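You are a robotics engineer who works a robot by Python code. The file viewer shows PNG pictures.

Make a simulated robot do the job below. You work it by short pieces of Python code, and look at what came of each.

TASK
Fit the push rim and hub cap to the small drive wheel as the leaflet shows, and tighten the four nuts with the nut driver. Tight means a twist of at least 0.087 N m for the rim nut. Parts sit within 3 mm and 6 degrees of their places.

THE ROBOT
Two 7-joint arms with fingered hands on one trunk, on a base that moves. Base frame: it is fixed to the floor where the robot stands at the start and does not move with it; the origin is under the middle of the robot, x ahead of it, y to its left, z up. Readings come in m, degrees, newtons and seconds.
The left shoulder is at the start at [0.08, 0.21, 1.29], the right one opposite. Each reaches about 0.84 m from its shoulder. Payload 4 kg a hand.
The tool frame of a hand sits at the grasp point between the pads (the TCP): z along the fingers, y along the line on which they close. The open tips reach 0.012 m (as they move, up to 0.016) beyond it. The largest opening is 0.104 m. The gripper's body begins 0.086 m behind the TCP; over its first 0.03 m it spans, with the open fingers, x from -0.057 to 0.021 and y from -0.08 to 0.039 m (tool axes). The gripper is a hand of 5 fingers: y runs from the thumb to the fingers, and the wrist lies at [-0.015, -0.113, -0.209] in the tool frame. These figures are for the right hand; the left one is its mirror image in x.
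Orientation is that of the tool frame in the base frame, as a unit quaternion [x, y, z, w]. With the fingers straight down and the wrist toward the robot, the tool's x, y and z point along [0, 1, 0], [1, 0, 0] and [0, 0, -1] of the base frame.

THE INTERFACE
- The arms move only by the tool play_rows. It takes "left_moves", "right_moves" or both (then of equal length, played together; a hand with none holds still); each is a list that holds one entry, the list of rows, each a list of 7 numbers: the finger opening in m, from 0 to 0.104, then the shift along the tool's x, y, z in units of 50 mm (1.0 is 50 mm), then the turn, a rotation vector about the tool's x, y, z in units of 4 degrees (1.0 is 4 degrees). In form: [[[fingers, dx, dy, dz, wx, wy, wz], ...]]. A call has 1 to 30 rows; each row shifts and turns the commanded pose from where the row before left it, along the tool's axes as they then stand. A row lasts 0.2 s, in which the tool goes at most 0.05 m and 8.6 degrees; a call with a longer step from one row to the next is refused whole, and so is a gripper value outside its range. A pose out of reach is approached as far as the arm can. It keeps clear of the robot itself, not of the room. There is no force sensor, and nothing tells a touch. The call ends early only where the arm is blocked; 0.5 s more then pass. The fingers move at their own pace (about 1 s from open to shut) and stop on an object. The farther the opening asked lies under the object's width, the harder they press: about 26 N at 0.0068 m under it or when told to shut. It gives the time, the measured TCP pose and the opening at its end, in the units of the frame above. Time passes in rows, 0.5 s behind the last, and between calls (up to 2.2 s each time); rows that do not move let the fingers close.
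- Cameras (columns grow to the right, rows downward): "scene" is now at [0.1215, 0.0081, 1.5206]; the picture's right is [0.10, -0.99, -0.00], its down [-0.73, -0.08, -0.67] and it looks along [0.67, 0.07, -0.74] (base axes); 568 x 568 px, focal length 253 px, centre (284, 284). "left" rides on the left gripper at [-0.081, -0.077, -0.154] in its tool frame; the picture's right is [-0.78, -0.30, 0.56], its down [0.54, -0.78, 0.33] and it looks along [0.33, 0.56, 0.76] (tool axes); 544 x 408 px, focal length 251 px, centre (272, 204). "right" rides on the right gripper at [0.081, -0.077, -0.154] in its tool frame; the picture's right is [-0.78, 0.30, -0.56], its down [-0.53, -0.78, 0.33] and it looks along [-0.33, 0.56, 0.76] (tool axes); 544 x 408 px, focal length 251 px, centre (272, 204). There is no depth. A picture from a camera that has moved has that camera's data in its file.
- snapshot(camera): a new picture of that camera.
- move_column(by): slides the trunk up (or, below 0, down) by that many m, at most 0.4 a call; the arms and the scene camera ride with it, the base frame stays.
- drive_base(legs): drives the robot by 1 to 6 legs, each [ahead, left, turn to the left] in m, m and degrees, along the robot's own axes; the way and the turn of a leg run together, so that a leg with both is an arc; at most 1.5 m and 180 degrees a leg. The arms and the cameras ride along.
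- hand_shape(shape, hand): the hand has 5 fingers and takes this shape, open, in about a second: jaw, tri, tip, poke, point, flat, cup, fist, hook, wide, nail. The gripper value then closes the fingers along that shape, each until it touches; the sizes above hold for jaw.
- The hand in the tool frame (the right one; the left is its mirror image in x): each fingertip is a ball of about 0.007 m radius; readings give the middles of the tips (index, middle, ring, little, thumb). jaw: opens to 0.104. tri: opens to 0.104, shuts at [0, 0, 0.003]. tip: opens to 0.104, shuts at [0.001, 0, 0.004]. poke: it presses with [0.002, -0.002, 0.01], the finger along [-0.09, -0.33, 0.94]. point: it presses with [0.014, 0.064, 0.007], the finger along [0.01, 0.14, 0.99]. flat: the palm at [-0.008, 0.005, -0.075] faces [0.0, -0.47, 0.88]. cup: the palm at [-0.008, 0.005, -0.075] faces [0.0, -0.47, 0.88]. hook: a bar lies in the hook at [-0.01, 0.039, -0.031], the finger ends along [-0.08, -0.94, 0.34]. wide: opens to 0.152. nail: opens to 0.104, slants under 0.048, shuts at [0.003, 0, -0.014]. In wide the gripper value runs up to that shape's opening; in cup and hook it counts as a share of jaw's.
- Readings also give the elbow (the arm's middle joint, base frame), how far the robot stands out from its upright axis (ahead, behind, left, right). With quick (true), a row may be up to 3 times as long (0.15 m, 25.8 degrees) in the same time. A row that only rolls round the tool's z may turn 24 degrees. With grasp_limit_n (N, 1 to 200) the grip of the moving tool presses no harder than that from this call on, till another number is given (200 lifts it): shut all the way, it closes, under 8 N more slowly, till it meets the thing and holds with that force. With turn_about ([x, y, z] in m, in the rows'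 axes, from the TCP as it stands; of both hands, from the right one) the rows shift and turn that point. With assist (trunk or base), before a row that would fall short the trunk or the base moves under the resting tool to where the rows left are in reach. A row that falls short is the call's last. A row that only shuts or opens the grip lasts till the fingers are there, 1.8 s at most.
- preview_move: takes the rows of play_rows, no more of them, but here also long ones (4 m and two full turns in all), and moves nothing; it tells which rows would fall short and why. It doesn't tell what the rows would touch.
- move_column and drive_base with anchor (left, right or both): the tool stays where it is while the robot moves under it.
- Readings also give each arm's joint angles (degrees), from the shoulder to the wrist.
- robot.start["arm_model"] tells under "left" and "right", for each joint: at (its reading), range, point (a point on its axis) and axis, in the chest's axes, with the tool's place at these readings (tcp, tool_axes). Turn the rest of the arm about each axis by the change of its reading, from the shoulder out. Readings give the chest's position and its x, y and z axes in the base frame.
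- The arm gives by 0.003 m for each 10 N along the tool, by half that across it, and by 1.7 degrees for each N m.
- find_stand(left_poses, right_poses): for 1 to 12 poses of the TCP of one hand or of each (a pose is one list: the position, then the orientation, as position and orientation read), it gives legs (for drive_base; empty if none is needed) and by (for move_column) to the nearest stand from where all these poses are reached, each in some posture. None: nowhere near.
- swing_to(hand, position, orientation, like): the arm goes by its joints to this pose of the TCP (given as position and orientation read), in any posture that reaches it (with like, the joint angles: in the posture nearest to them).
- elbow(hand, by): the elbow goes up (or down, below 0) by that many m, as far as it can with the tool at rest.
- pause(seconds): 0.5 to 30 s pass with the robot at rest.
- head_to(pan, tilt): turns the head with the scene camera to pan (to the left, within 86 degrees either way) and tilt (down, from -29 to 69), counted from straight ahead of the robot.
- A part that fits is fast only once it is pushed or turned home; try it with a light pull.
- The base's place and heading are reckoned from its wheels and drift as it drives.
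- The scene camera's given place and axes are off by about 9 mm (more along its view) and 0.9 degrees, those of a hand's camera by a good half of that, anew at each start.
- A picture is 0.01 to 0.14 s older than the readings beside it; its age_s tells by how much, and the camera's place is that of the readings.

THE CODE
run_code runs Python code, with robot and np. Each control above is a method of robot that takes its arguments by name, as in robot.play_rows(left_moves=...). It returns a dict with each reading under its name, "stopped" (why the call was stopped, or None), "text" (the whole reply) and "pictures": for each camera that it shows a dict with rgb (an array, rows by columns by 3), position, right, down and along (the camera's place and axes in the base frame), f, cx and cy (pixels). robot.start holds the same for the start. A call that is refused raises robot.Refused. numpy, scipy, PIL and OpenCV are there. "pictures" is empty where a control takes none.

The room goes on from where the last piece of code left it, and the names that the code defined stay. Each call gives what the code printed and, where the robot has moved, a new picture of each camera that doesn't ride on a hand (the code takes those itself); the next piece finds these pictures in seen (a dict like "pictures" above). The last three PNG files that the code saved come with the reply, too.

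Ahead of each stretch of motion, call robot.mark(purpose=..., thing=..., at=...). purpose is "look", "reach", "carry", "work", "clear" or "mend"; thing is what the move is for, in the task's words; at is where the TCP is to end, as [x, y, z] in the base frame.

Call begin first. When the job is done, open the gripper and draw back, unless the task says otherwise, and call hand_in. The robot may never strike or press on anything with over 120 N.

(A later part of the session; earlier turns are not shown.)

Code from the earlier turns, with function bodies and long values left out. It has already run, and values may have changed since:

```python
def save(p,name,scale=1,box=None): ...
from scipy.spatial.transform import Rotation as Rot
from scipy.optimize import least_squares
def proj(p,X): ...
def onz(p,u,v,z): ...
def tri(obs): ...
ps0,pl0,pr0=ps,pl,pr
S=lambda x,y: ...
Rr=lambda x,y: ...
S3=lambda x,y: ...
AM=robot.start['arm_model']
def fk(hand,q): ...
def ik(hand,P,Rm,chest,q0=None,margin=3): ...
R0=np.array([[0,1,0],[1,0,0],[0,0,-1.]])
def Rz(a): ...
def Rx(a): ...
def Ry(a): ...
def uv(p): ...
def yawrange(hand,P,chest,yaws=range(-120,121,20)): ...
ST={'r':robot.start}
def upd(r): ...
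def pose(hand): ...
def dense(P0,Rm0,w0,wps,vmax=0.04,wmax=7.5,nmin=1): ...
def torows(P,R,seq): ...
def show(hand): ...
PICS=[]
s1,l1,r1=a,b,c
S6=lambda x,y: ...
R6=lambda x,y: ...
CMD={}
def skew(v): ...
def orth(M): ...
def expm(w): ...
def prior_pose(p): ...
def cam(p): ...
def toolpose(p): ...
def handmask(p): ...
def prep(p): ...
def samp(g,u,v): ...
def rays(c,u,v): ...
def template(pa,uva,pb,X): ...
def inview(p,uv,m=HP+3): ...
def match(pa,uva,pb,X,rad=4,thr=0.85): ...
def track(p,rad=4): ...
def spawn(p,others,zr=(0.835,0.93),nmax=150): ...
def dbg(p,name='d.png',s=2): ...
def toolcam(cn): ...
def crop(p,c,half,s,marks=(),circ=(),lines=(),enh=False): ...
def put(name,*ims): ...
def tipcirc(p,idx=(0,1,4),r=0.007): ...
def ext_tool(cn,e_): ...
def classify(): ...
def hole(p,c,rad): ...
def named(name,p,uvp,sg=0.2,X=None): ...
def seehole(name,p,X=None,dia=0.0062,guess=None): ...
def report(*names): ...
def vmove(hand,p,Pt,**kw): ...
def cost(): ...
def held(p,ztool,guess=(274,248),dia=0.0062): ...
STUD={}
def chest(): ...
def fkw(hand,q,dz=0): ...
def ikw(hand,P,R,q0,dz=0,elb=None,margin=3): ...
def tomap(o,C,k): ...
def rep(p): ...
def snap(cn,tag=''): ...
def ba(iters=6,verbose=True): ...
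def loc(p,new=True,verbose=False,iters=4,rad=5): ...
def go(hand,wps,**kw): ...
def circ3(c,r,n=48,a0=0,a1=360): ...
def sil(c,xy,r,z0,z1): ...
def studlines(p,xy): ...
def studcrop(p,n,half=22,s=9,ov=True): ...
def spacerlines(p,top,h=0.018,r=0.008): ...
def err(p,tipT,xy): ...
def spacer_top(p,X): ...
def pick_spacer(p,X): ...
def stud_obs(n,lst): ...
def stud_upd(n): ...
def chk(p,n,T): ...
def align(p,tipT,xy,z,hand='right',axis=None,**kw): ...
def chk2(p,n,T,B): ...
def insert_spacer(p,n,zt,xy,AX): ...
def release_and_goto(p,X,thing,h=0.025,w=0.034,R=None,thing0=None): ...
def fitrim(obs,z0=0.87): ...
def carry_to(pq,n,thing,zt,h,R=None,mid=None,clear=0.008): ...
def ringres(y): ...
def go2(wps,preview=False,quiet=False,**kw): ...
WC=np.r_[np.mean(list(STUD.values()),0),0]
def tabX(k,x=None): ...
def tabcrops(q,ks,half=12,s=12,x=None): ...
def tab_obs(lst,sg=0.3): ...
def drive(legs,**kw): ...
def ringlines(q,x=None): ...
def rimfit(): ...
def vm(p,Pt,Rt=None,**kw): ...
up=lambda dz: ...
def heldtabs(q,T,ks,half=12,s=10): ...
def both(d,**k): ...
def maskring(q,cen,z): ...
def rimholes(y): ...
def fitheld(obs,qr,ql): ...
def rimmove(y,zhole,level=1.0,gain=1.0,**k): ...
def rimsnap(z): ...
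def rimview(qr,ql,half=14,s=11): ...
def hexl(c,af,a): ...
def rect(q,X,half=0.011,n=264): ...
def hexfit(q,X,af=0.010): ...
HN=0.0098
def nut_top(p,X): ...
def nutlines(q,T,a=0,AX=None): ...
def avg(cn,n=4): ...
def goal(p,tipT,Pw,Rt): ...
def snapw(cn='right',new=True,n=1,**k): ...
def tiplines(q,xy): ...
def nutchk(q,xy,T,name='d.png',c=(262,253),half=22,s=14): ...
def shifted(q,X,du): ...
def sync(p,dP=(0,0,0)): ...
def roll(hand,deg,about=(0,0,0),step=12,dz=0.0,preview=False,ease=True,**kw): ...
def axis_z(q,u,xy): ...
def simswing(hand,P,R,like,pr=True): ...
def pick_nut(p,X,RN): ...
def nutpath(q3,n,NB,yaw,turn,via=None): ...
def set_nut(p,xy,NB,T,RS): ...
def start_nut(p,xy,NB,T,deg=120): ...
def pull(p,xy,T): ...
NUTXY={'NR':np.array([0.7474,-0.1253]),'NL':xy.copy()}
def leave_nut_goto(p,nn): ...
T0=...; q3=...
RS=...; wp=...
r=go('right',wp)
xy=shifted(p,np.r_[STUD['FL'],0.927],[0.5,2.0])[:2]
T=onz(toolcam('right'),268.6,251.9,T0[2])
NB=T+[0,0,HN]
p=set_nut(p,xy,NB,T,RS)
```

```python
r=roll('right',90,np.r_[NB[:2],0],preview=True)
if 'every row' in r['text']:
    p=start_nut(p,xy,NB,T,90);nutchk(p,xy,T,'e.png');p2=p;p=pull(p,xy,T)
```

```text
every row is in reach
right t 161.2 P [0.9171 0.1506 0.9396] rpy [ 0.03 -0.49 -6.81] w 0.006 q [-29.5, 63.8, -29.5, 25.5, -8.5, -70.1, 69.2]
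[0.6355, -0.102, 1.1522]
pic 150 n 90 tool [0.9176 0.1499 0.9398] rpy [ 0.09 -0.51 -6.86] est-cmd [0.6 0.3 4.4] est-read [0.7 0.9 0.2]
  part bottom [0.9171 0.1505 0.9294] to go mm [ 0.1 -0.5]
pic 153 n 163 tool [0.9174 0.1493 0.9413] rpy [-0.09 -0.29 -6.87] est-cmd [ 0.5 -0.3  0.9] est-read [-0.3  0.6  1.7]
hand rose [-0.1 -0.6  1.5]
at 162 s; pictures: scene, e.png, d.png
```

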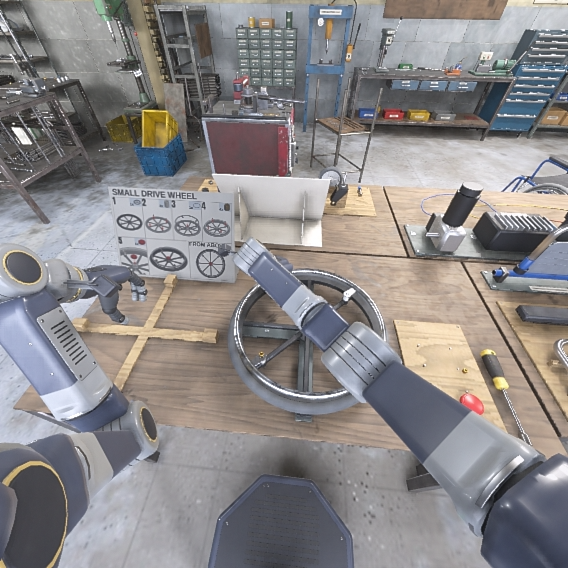

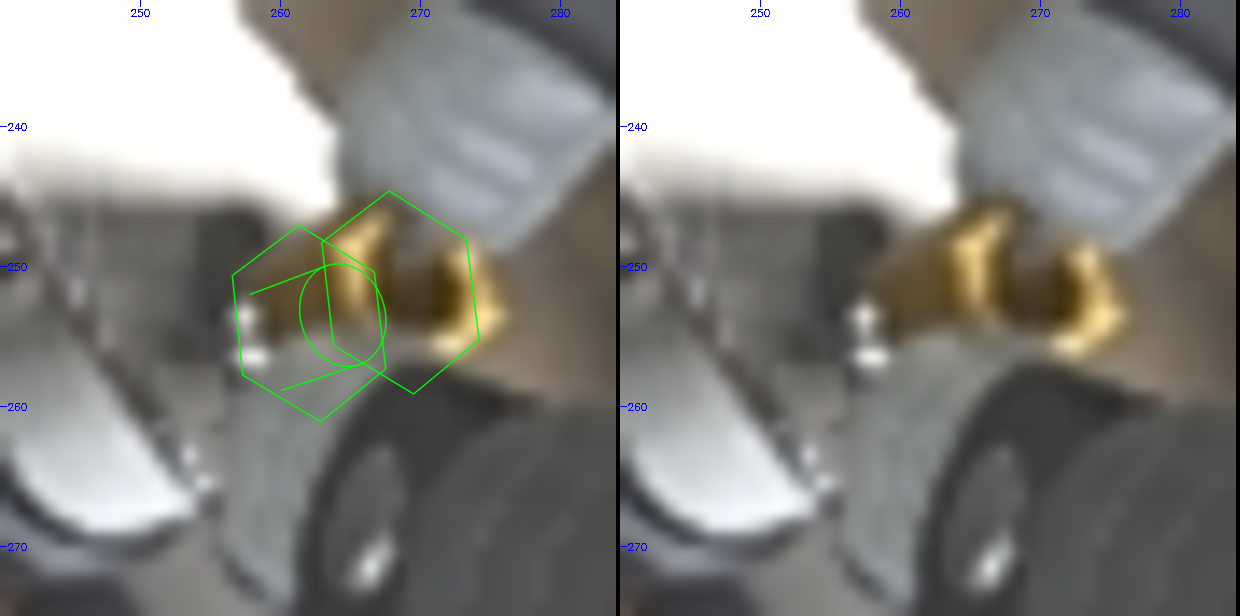

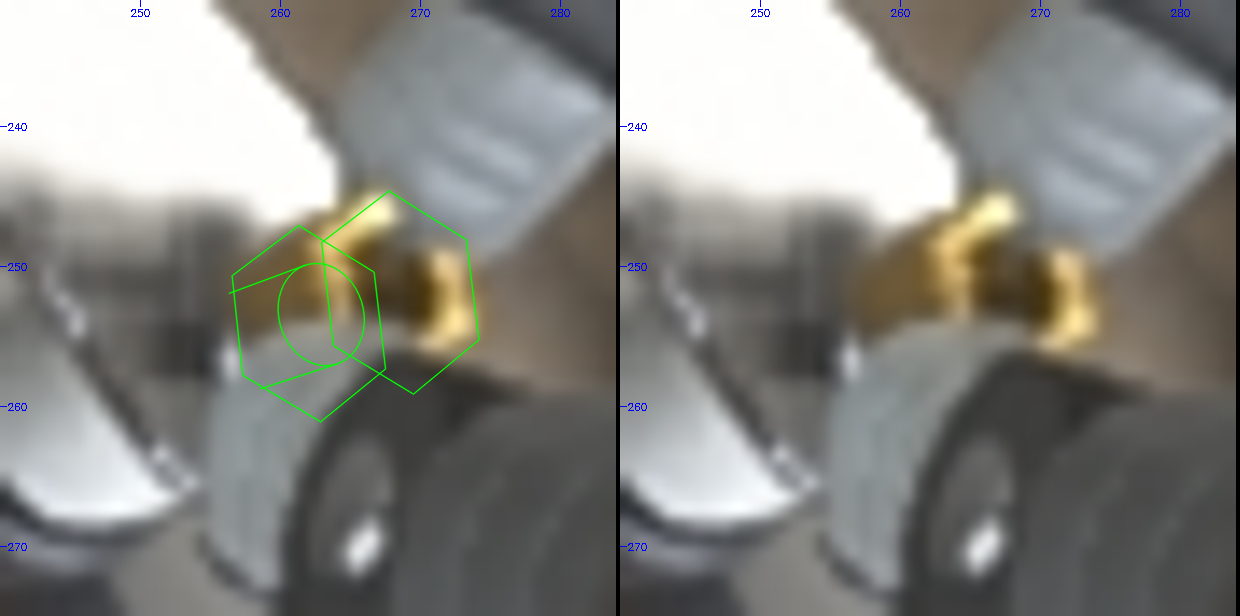

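```python
NUTXY['FL']=xy.copy()
pFL,p,X,RN=leave_nut_goto(p,'n3')
put('e.png',crop(pFL,(255,255),24,14,lines=tiplines(pFL,NUTXY['FL'])),crop(pFL,(255,255),24,14))
NEXT='FR'
if p is not None: q3,T0=pick_nut(p,X,RN)
```

```text
pic 155 n 162 tool [0.9181 0.1492 0.9681] rpy [-0.1  -0.27 -6.86] est-cmd [ 0.6 -0.1  2.8] est-read [-2.3  0.5 -0.4]
18 every row is in reach
right fingertips at the last pose, as now bent (base frame): [[0.876, -0.409, 0.889], [0.858, -0.425, 0.941], [0.861, -0.441, 0.949], [0.864, -0.453, 0.955], [0.84, -0.422, 0.89]]
right t 168.5 P [ 0.8575 -0.4134  0.8925] rpy [-0.04  0.25 19.7 ] w 0.0222 q [52.8, 21.0, -11.4, 83.2, 31.2, -78.3, -47.2]
   read-cmd mm [0.8 3.5 2. ] deg [-0.12  0.23  0.2 ]
pic 156 n 302 tool [ 0.8562 -0.4156  0.8919] rpy [ 0.05  0.18 19.56] est-cmd [-0.5  1.3  1.4] est-read [ 0.2 -0.6 -0.6]
[ 0.8567 -0.4172  0.8723] [-0.0017  0.0001  0.0195]
pic 157 n 329 tool [ 0.8581 -0.4175  0.8738] rpy [ 0.05  0.15 19.57] est-cmd [0.5 1.3 2.4] est-read [ 0.1 -1.   0. ]
in tool [ 0.0009 -0.0017  0.0015] tcp over board 0.011295396675624514
0.0046
pic 160 n 416 tool [ 0.8588 -0.4156  0.9147] rpy [-0.05  0.14 19.52] est-cmd [1.2 0.2 3.3] est-read [ 0.8 -0.3  0.3]
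at 172 s; pictures: scene, e.png, d.png
```

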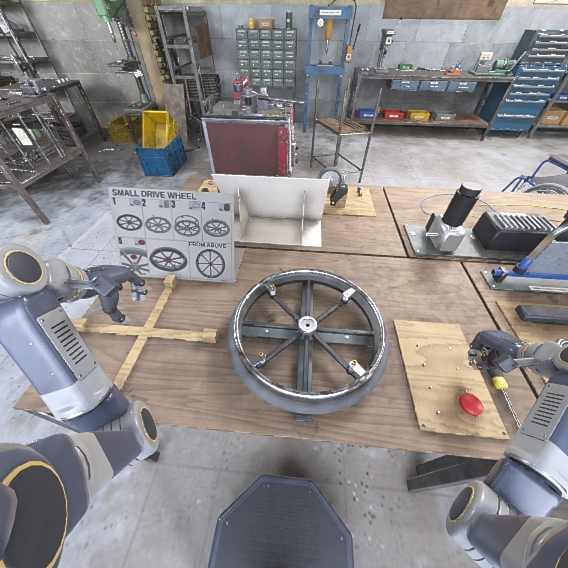

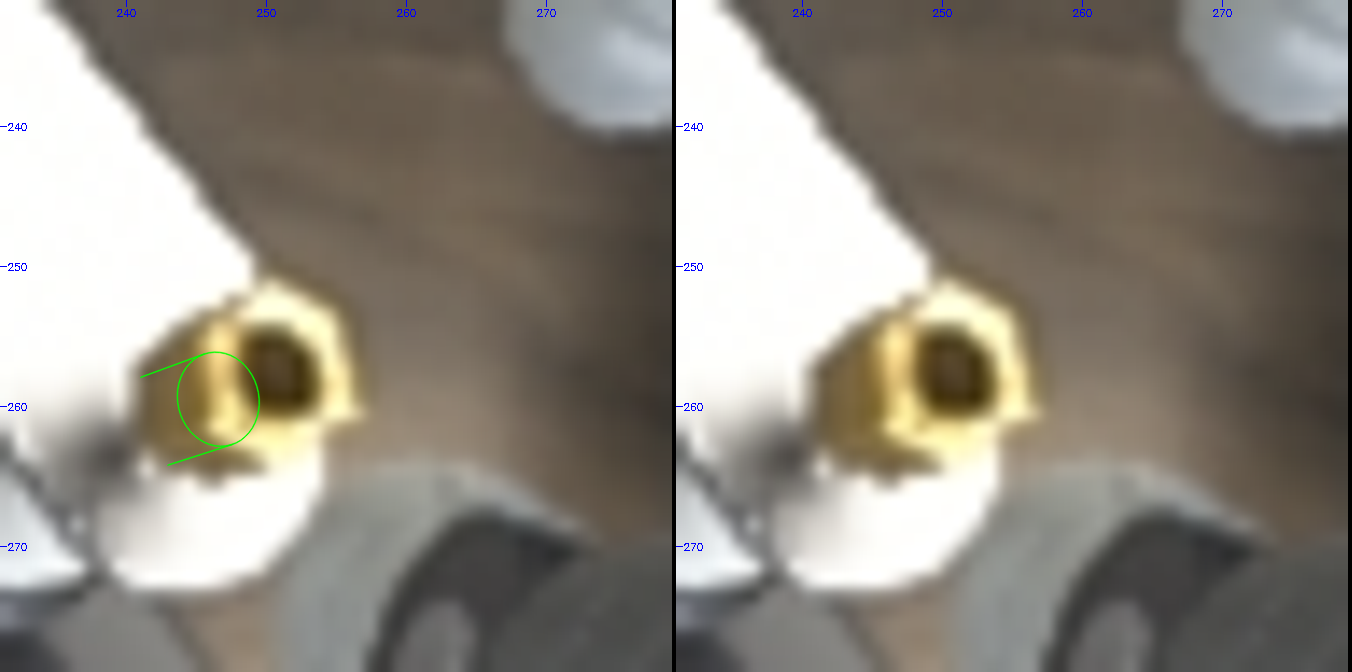

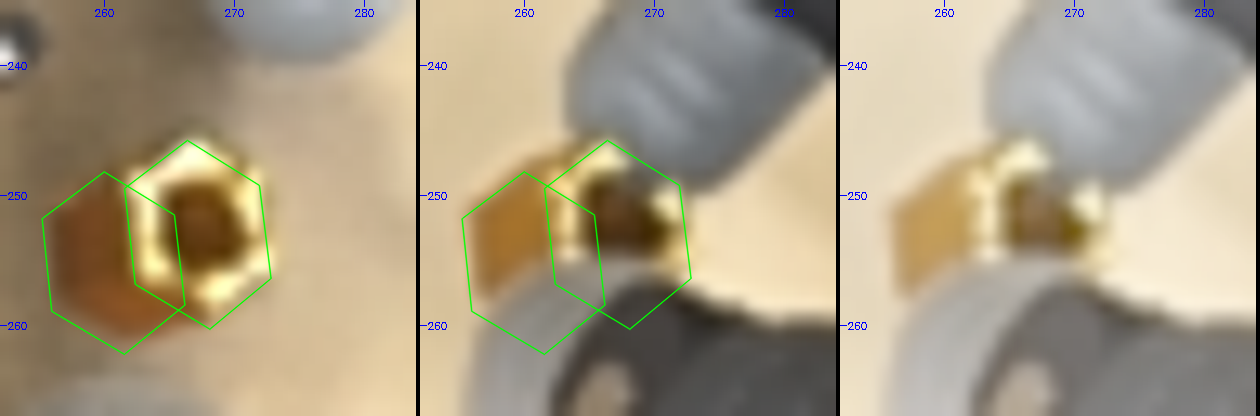

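```python
T=onz(toolcam('right'),267.5,252.2,T0[2]);NB=T+[0,0,HN];print(T)
wp,RS=nutpath(q3,'FR',NB,13+65,110)
r=go('right',wp);print(r['right_elbow'],r['chest position'])
p=snapw(n=3);err(p,NB,STUD['FR']);nutchk(p,STUD['FR'],T,c=(258,255))
```

```text
[ 0.0009 -0.001   0.0015]
15 every row is in reach
right t 175.4 P [ 0.9718 -0.0672  0.9566] rpy [ 0.35 -0.08 78.18] w 0.004 q [11.4, 57.4, -22.9, 40.6, 52.1, -78.0, -63.6]
   read-cmd mm [1.4 3.2 0.3] deg [-0.16  0.39  0.26]
[0.6768, -0.2736, 1.1217] [0.3134, -0.0865, 1.2988]
pic 163 n 103 tool [ 0.9704 -0.0692  0.9578] rpy [ 0.24  0.19 77.84] est-cmd [-0.1  1.3  1.4] est-read [-0.7 -0.1  1.2]
  part bottom [ 0.9692 -0.0699  0.9465] to go mm [ 1.36 -1.03]
at 175 s; pictures: scene, d.png
```

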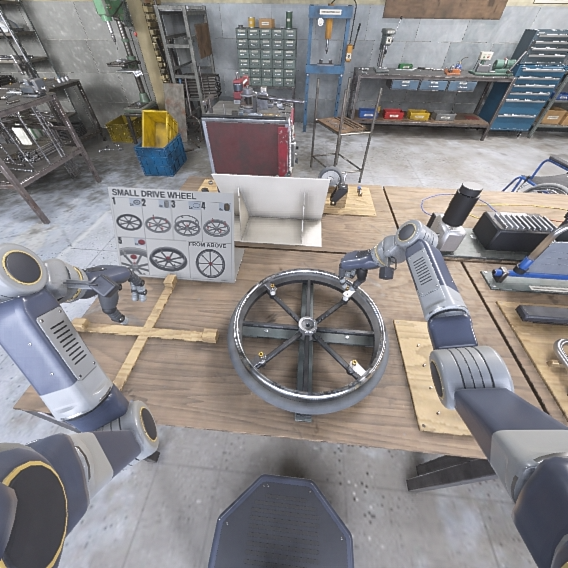

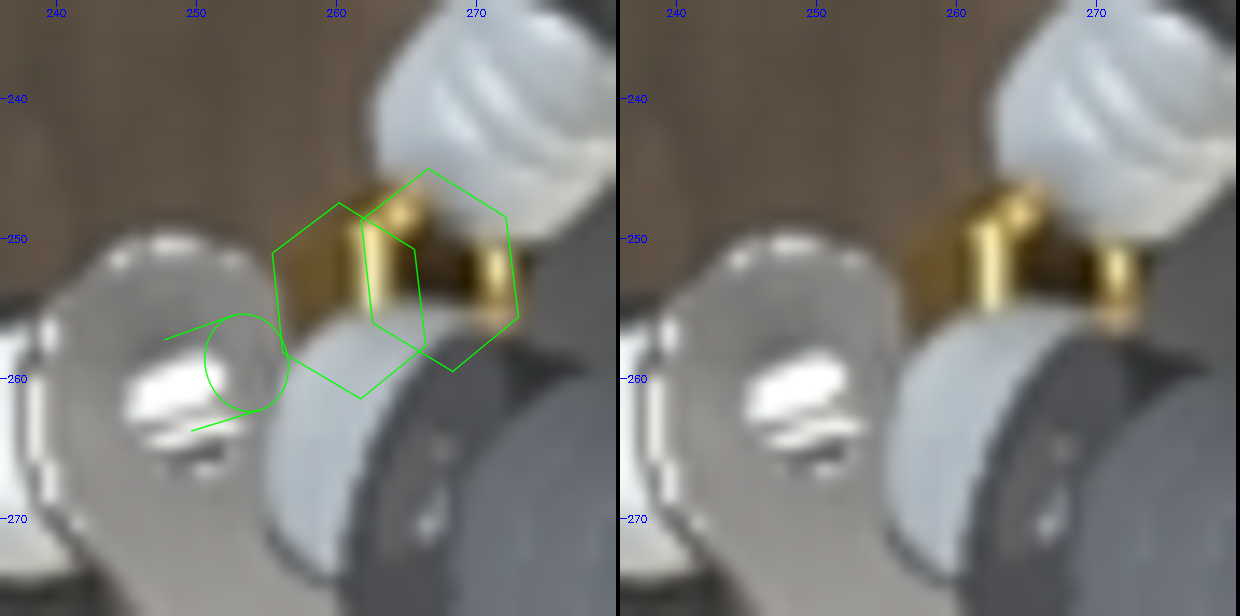

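```python
xy=shifted(p,np.r_[STUD['FR'],0.927],[-1.0,1.7])[:2];print(xy-STUD['FR'])
p=set_nut(p,xy,NB,T,RS)
```

```text
[-0.0007 -0.0017]
pic 165 n 103 tool [ 0.9717 -0.0727  0.9466] rpy [-0.06 -0.04 77.83] est-cmd [0.7 0.5 1.8] est-read [-0.5  1.   0.1]
  part bottom [ 0.9706 -0.0735  0.9353] to go mm [-0.74  0.79]
pic 168 n 106 tool [ 0.971  -0.0718  0.9415] rpy [-0.11 -0.09 77.8 ] est-cmd [0.7 0.6 2.9] est-read [ 0.8  0.1 -1.2]
  part bottom [ 0.97   -0.0725  0.9302] to go mm [-0.08 -0.17]
at 177 s; pictures: scene, e.png, d.png
```

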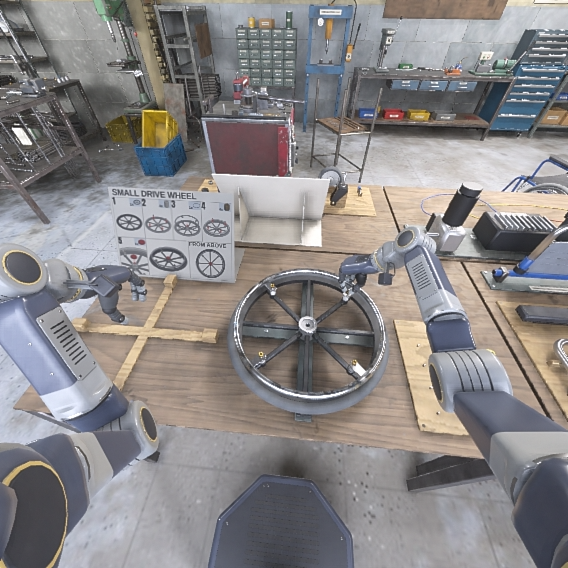

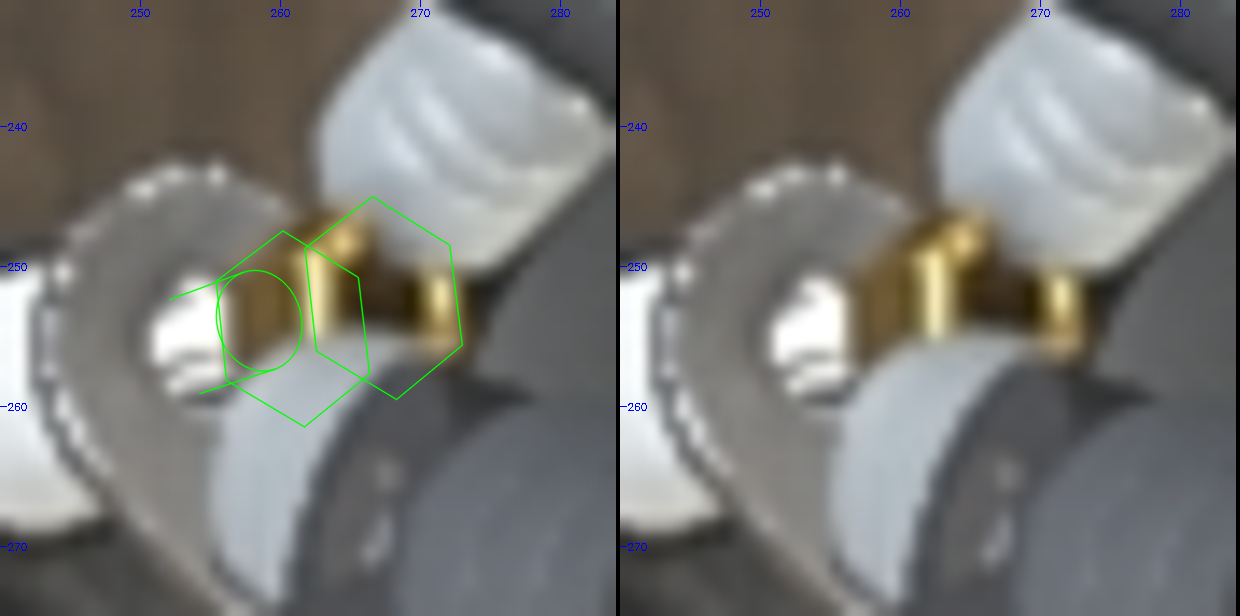

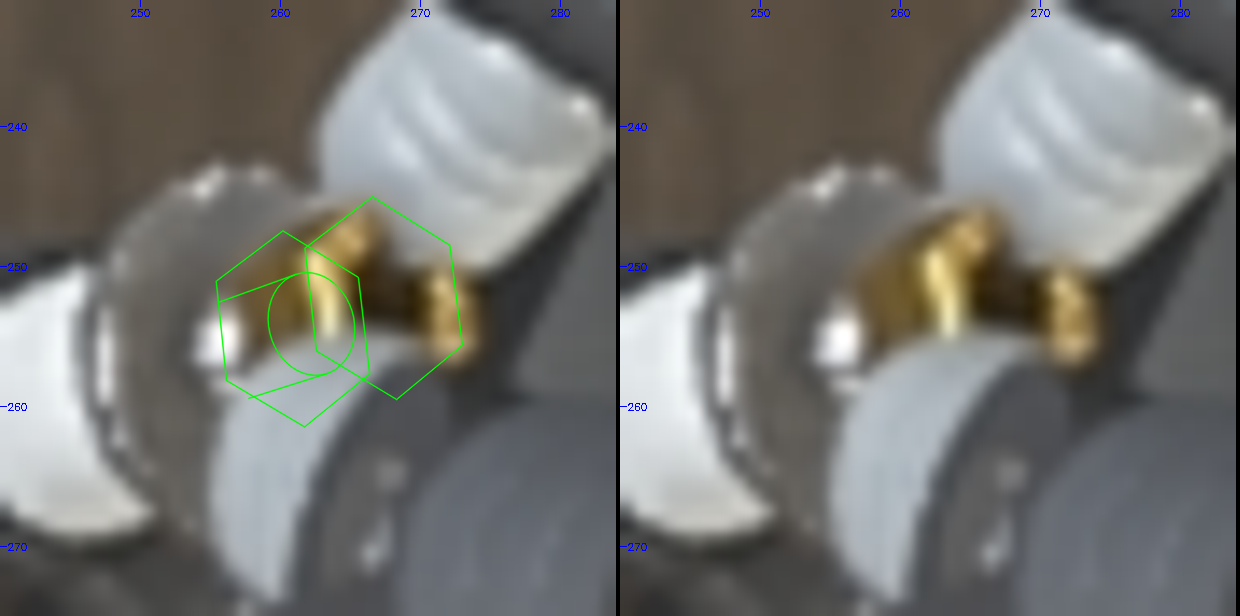

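```python
r=roll('right',110,np.r_[NB[:2],0],preview=True)
if 'every row' in r['text']:
    p=start_nut(p,xy,NB,T,110);nutchk(p,xy,T,'e.png');p2=p;p=pull(p,xy,T)
```

```text
every row is in reach
right t 180.0 P [ 0.9719 -0.0727  0.9403] rpy [  0.77  -0.03 -31.95] w 0.0018 q [-6.6, 47.2, -21.2, 54.9, -18.6, -85.0, 67.8]
[0.6299, -0.2129, 1.081]
pic 171 n 98 tool [ 0.9702 -0.0739  0.941 ] rpy [  0.62  -0.18 -31.97] est-cmd [0.7 0.7 3.5] est-read [-1.   0.7  0.7]
  part bottom [ 0.97   -0.0726  0.9297] to go mm [-0.05 -0.12]
pic 174 n 108 tool [ 0.9704 -0.0736  0.9436] rpy [  0.26   0.14 -31.86] est-cmd [0.9 1.  1.1] est-read [0.6 0.2 0.3]
hand rose [0.2 0.3 2.5]
at 181 s; pictures: scene, e.png, d.png
```

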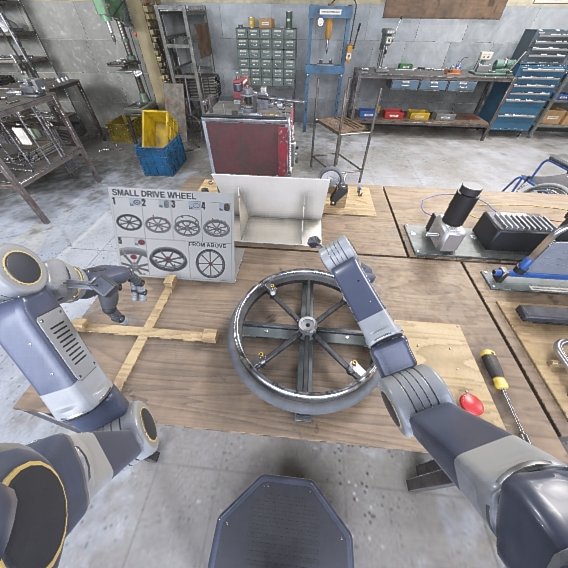

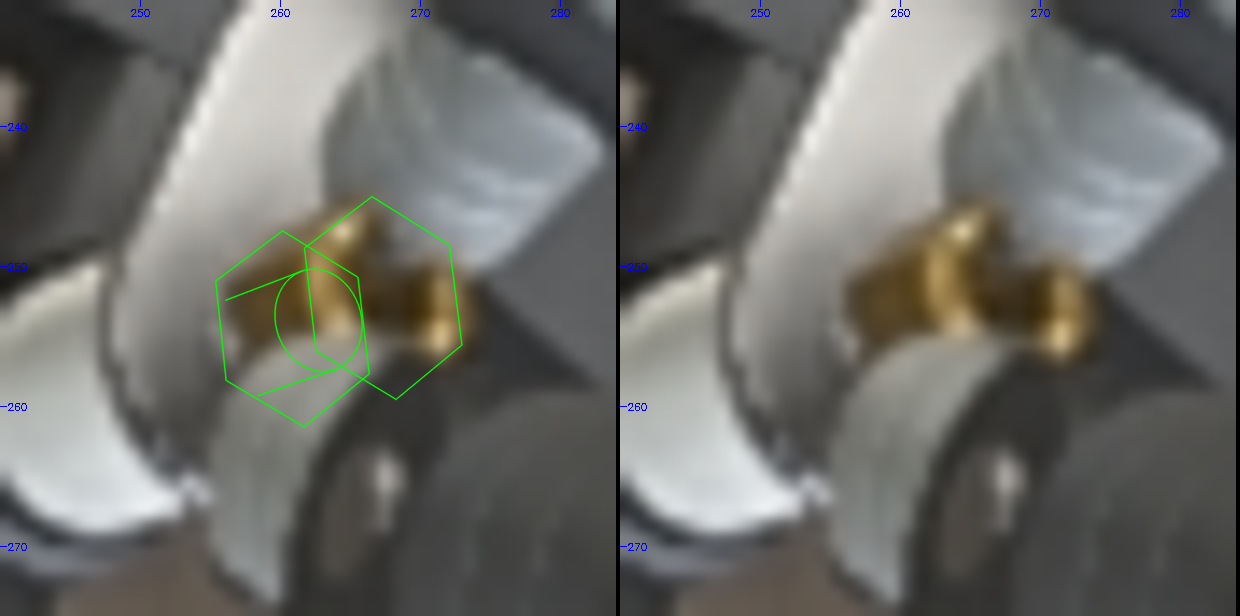

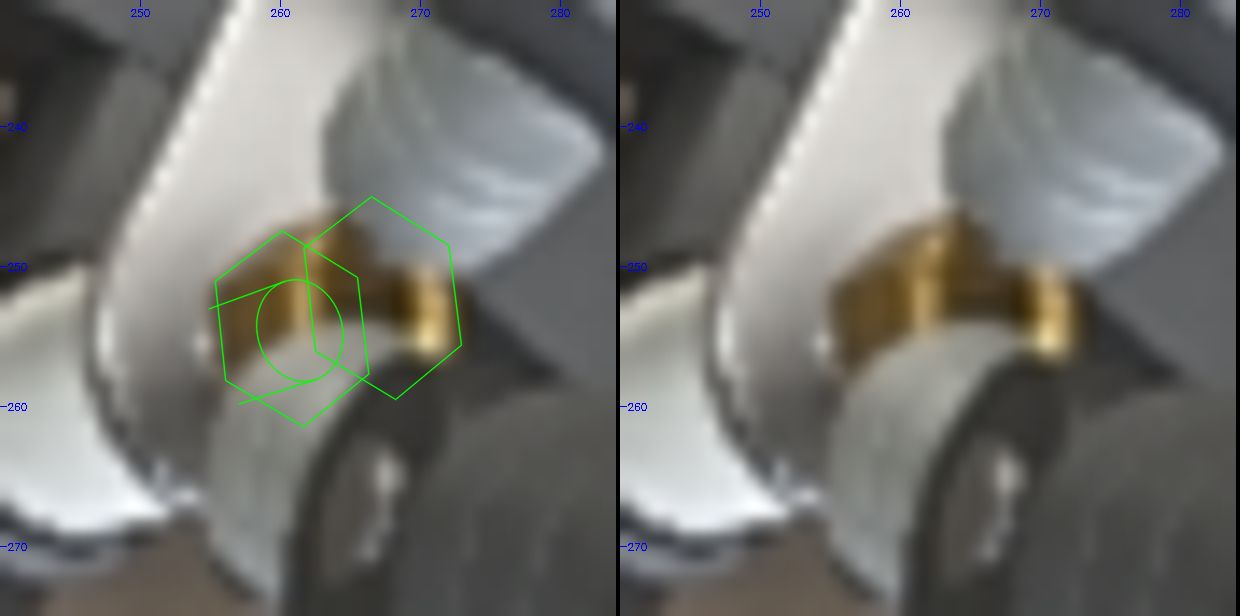

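```python
NUTXY['FR']=xy.copy();sync(p);P0=CMD['right'][0]
robot.mark(purpose='clear',thing='nut',at=list(P0+[0,0,0.025]))
go('right',[dict(w=0.024,n=1),dict(P=P0+[0,0,0.03],n=2)],quiet=True)
pFR=snapw(n=2);sN=snap('scene');maskring(sN,WC,0.923);loc(sN,new=False,verbose=True)
put('d.png',crop(PICS[106],(275,50),(65,50),8),crop(pFR,(252,257),20,12))
put('e.png',crop(s1,(530,435),(38,62),7),crop(sN,(505,398),(38,62),7))
put('f.png',crop(PICS[14],(370,360),(40,48),7),crop(PICS[5],(280,360),(40,48),7),crop(PICS[37],(280,350),(45,58),6))
```

```text
pic 176 n 116 tool [ 0.9692 -0.0734  0.9748] rpy [  0.3    0.13 -31.83] est-cmd [-1.2  0.2  1.2] est-read [1.6 0.  0.3]
pts 2459 obs 21050 median px 0.31 out 56 {'table': 0.8525, 'board': 0.8626, 'boss': 0.9019, 'tip': 0.9324, 'tab': 0.8852} stand [-0.0005 -0.0015 -0.0022]
left [ -0.8  -0.2 -10. ] [-0.47  0.32  0.32] sd [0.3 0.3 0.5] [0.05 0.05 0.05]
right [  1.   -2.  -13.1] [ 0.29  0.13 -0.43] sd [0.3 0.2 0.3] [0.02 0.02 0.02]
scene [-1.6  1.6 12.7] [0.09 0.59 0.01] sd [0.5 0.5 0.5] [0.05 0.05 0.05]
at 183 s; pictures: scene, d.png, e.png, f.png
```

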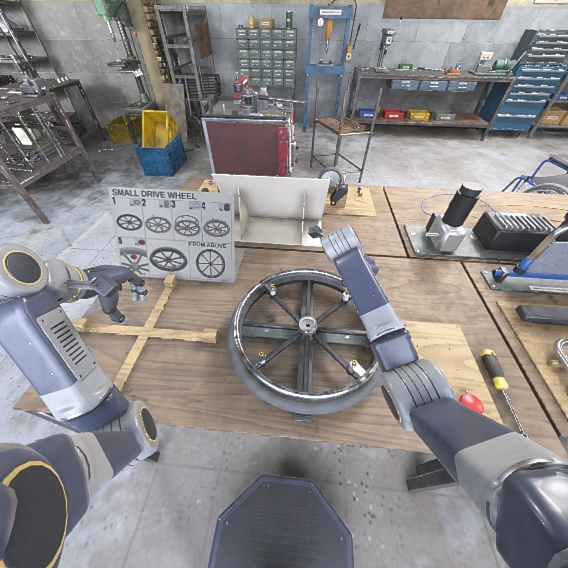

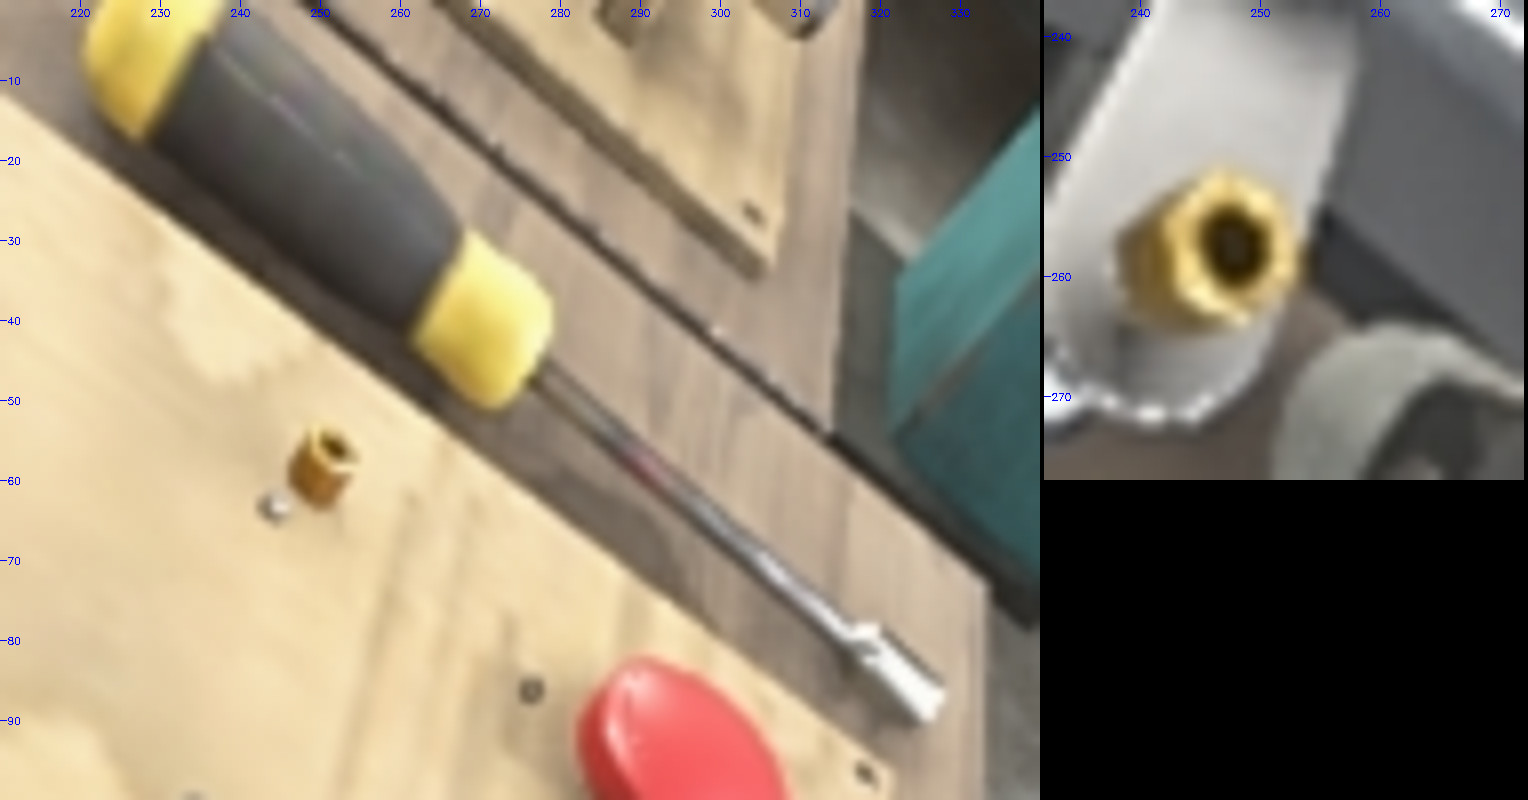

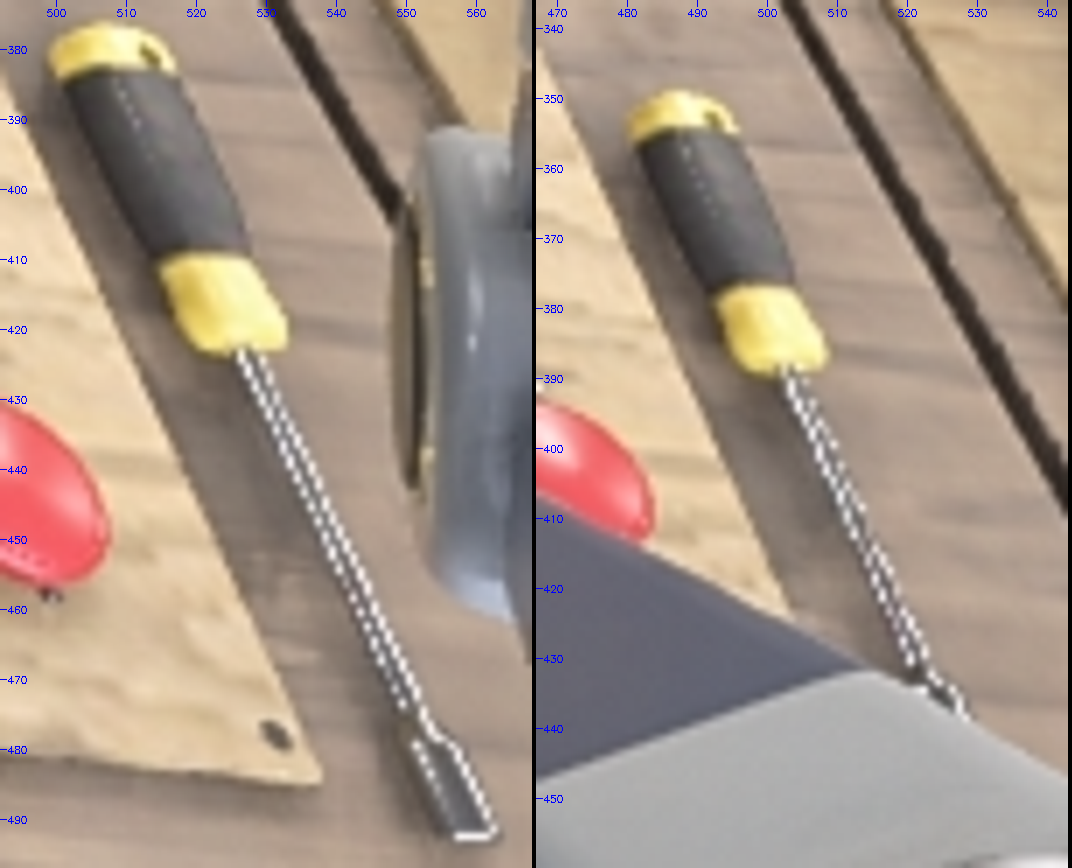

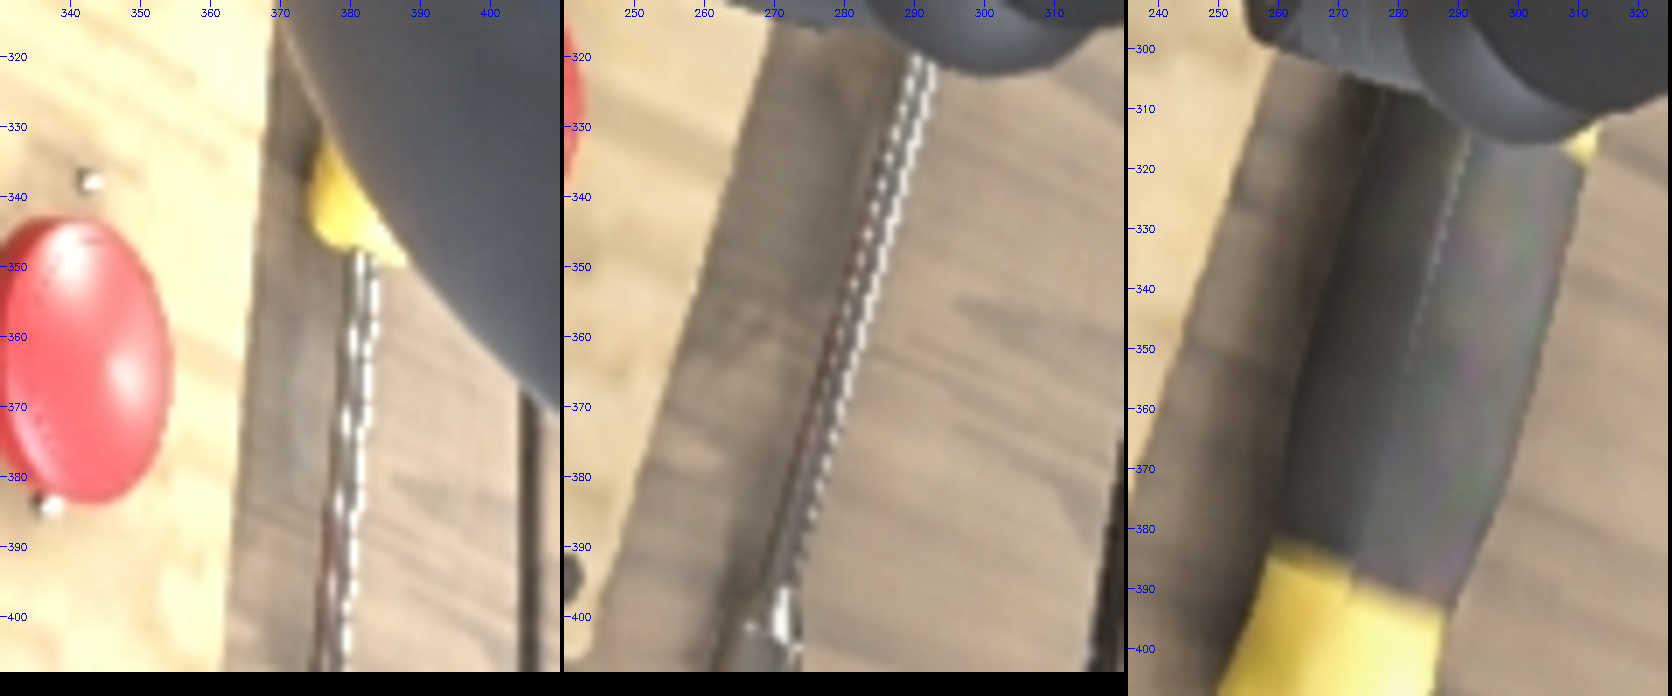

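```python
cA,cB=cam(s1),cam(PICS[106])
DP={}
for n,o in [('sock_end',[(cA,559.8,492),(cB,327.3,88.3)]),('sock_start',[(cA,554,478.5),(cB,317.3,80)]),('front',[(cA,526.8,422.5),(cB,276.3,45.8),(cam(PICS[14]),382.5,347.5)]),('black_front',[(cA,521.3,410.5),(cB,265,35.5),(cam(PICS[37]),273,390)]),('black_rear',[(cA,508.3,384),(cB,232.3,9.5)])]:
    X,res=tri(o);DP[n]=X;print(n,X,uv(X),res)
X=onz(cam(PICS[29]),281,357,0.867);print('end',X,uv(X),onz(cA,506,376.8,0.867))
print('dia mid',16.5*((DP['black_rear']-cA['position'])@cA['along'])/253)
c37=cam(PICS[37]);print(onz(c37,264,352,.867)-onz(c37,303,362,.867),onz(c37,258.5,385,.867)-onz(c37,288.5,394,.867))
put('d.png',crop(PICS[29],(278,378),(40,30),9),crop(PICS[21],(335,365),(40,42),7))
print('cap');put('e.png',crop(PICS[6],(222,355),(45,45),7),crop(PICS[106],(296,97),(25,25),12));put('f.png',crop(PICS[112],(272,204),(272,204),2))
```

```text
sock_end [ 0.7159 -0.5287  0.866 ] [ 0.5786 -0.6762  0.866 ] [array([-0.4,  0.4]), array([ 0. , -0.6])]
sock_start [ 0.7399 -0.5302  0.8617] [ 0.6017 -0.683   0.8617] [array([ 0.1, -0.1]), array([-0. ,  0.1])]
front [ 0.8383 -0.5034  0.8666] [ 0.7036 -0.6791  0.8666] [array([-0.2,  0.1]), array([-0. , -0.6]), array([-0.1,  0.2])]
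black_front [ 0.8623 -0.4973  0.8684] [ 0.7283 -0.6785  0.8684] [array([-0.1,  0.3]), array([ 0.1, -0.4]), array([ 0.1, -0.7])]
black_rear [ 0.9237 -0.4839  0.8677] [ 0.7912 -0.6793  0.8677] [array([-0.2,  0.4]), array([-0.2, -0.8])]
end [ 0.9411 -0.48    0.867 ] [ 0.809  -0.6794  0.867 ] [ 0.9446 -0.484   0.867 ]
dia mid 0.04179179303932695
[-0.0151  0.0411  0.    ] [-0.0087  0.0302  0.    ]
cap
at 183 s; pictures: d.png, e.png, f.png
```

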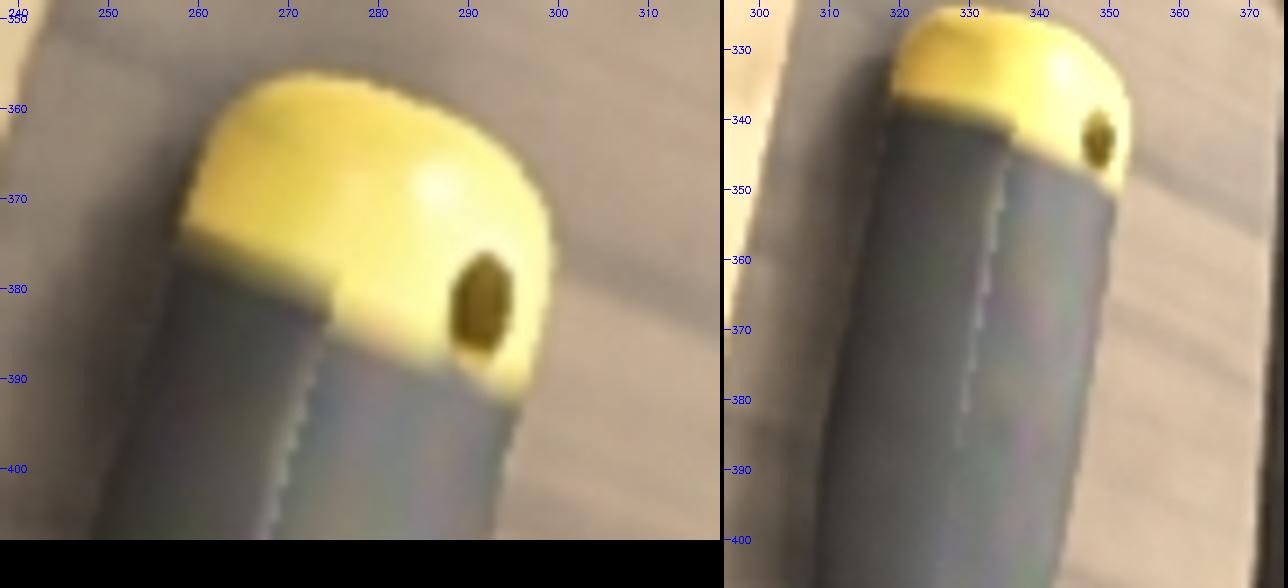

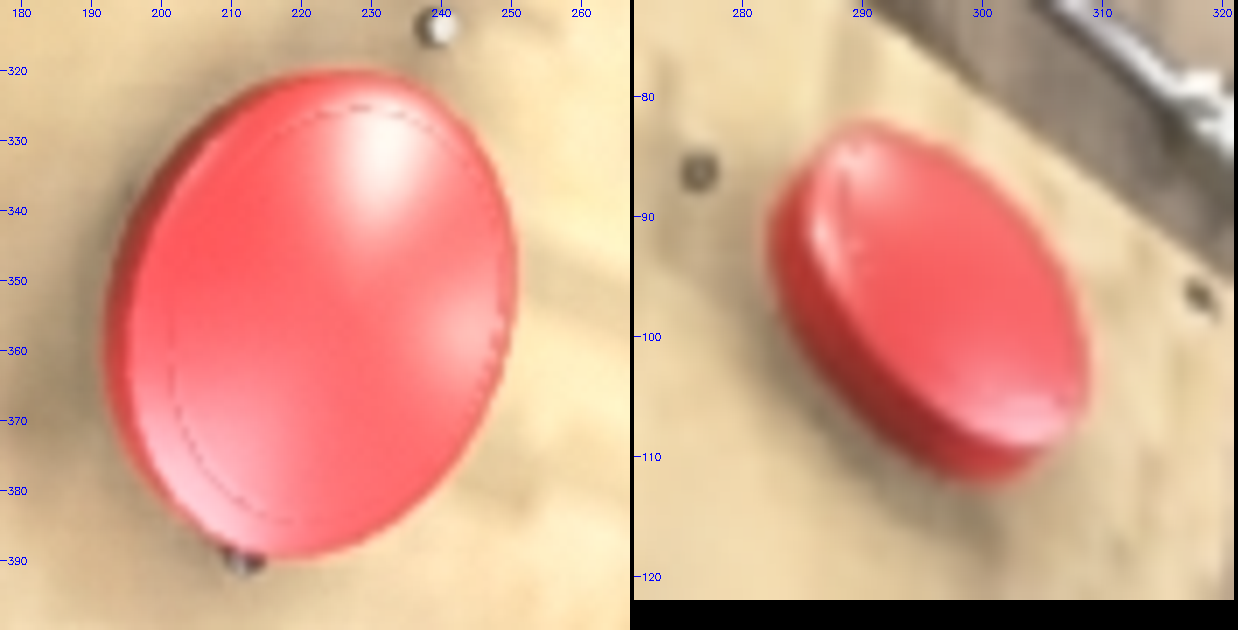

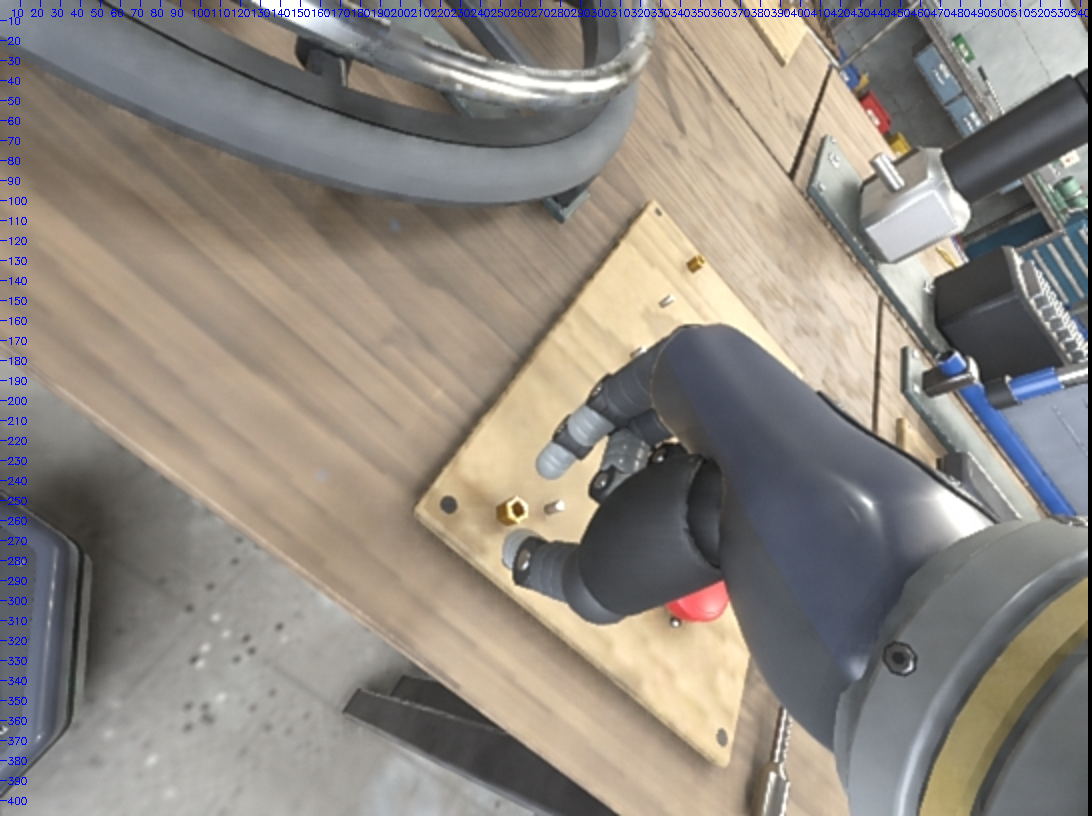

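```python
print('leg foot',uv(onz(ps0,396,392,0.0)),uv(onz(cam(s1),415,506,0.0)),'left leg',uv(onz(cam(s1),151,475,0)))
BASE=lambda:uv(np.r_[ST['r']['robot x, y, heading'][:2],0])
print('base',BASE(),{n:uv(np.r_[NUTXY[n],0])[:2] for n in NUTXY})
# feasible roll range of the left arm, chest frame, trunk at top
def ikc(hand,P,R,q0,margin=2):
    m=AM[hand];rg=np.array(m['range']);lo,hi=rg[:,0]+margin,rg[:,1]-margin;q0=np.clip(np.array(q0,float),lo+.1,hi-.1)
    def f(q):
        p,Rq,pts=fk(hand,q);return np.r_[(p-P)*1000,Rot.from_matrix(Rq@R.T).as_rotvec()*300,(q-q0)*0.004]
    s=least_squares(f,q0,bounds=(lo,hi),max_nfev=40);return s.x,np.linalg.norm(s.fun[:6])
def rollrange(x,y,z,elb=-20):
    az=np.degrees(np.arctan2(y-0.21,x-0.08));q00,e=ikc('left',np.array([x,y,z]),Rz(az)@R0,[az-elb*0.7,45,elb*1.5,85,0,-95,0]);out=[]
    for sg in(1,-1):
        q=q00.copy();a=0
        while abs(a)<180:
            q1,e=ikc('left',np.array([x,y,z]),Rz(az+a+sg*10)@R0,q)
            if e>0.5 or abs(q1-q).max()>25: break
            q=q1;a+=sg*10
        out.append((a,np.round(q).astype(int).tolist()))
    return round(az),np.round(q00).astype(int).tolist(),out
for D_ in(0.36,0.42,0.48,0.54,0.58):
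    print(D_,rollrange(0.08+D_*np.cos(-.3),0.21+D_*np.sin(-.3),1.13-1.46))
```

```text
leg foot [ 0.5694 -0.7334  0.    ] [ 0.5825 -0.7279  0.    ] left leg [0.5717 0.4981 0.    ]
base [ 0.2805 -0.1571  0.    ] {'NR': array([ 0.7001, -0.2902]), 'NL': array([ 0.6983, -0.0607]), 'FL': array([ 0.9274, -0.0601]), 'FR': array([ 0.9287, -0.289 ])}
0.36 (-17, [7, 6, -22, 117, 3, -86, -1], [(180, [-51, 75, 92, 62, -96, -113, 148]), (-180, [13, 73, -90, 62, 96, -113, -144])])
0.42 (-17, [8, 18, -27, 105, 6, -84, 4], [(180, [-39, 78, 95, 40, -98, -113, 160]), (-180, [2, 77, -93, 40, 98, -113, -157])])
0.48 (-17, [2, 28, -23, 92, 8, -80, 6], [(150, [-31, 75, 69, 13, -85, -113, 148]), (-140, [-9, 75, -36, 8, 57, -111, -141])])
0.54 (-17, [-1, 38, -22, 76, 10, -75, 7], [(110, [-27, 72, -9, 13, -23, -104, 120]), (-90, [-2, 68, -22, 21, 57, -93, -98])])
0.58 (-17, [-4, 45, -21, 65, 11, -70, 6], [(90, [-27, 72, -14, 12, -22, -93, 104]), (-70, [-3, 68, -17, 21, 52, -82, -82])])
at 183 s; pictures: none, as the robot has not moved
```

```python
s=snap('scene');pr=snap('right');pl=snap('left')
save(s,'a.png',1.6);put('b.png',pr['rgb'],pl['rgb'])
print(AM['left']['range'],AM['right']['range'])
```

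```text
[[-107.0, 107.0], [-66.0, 124.0], [-147.0, 147.0], [2.0, 147.0], [-164.0, 164.0], [-115.0, 115.0], [-172.0, 172.0]] [[-107.0, 107.0], [-66.0, 124.0], [-147.0, 147.0], [2.0, 147.0], [-164.0, 164.0], [-115.0, 115.0], [-172.0, 172.0]]
at 183 s; pictures: a.png, b.png
```

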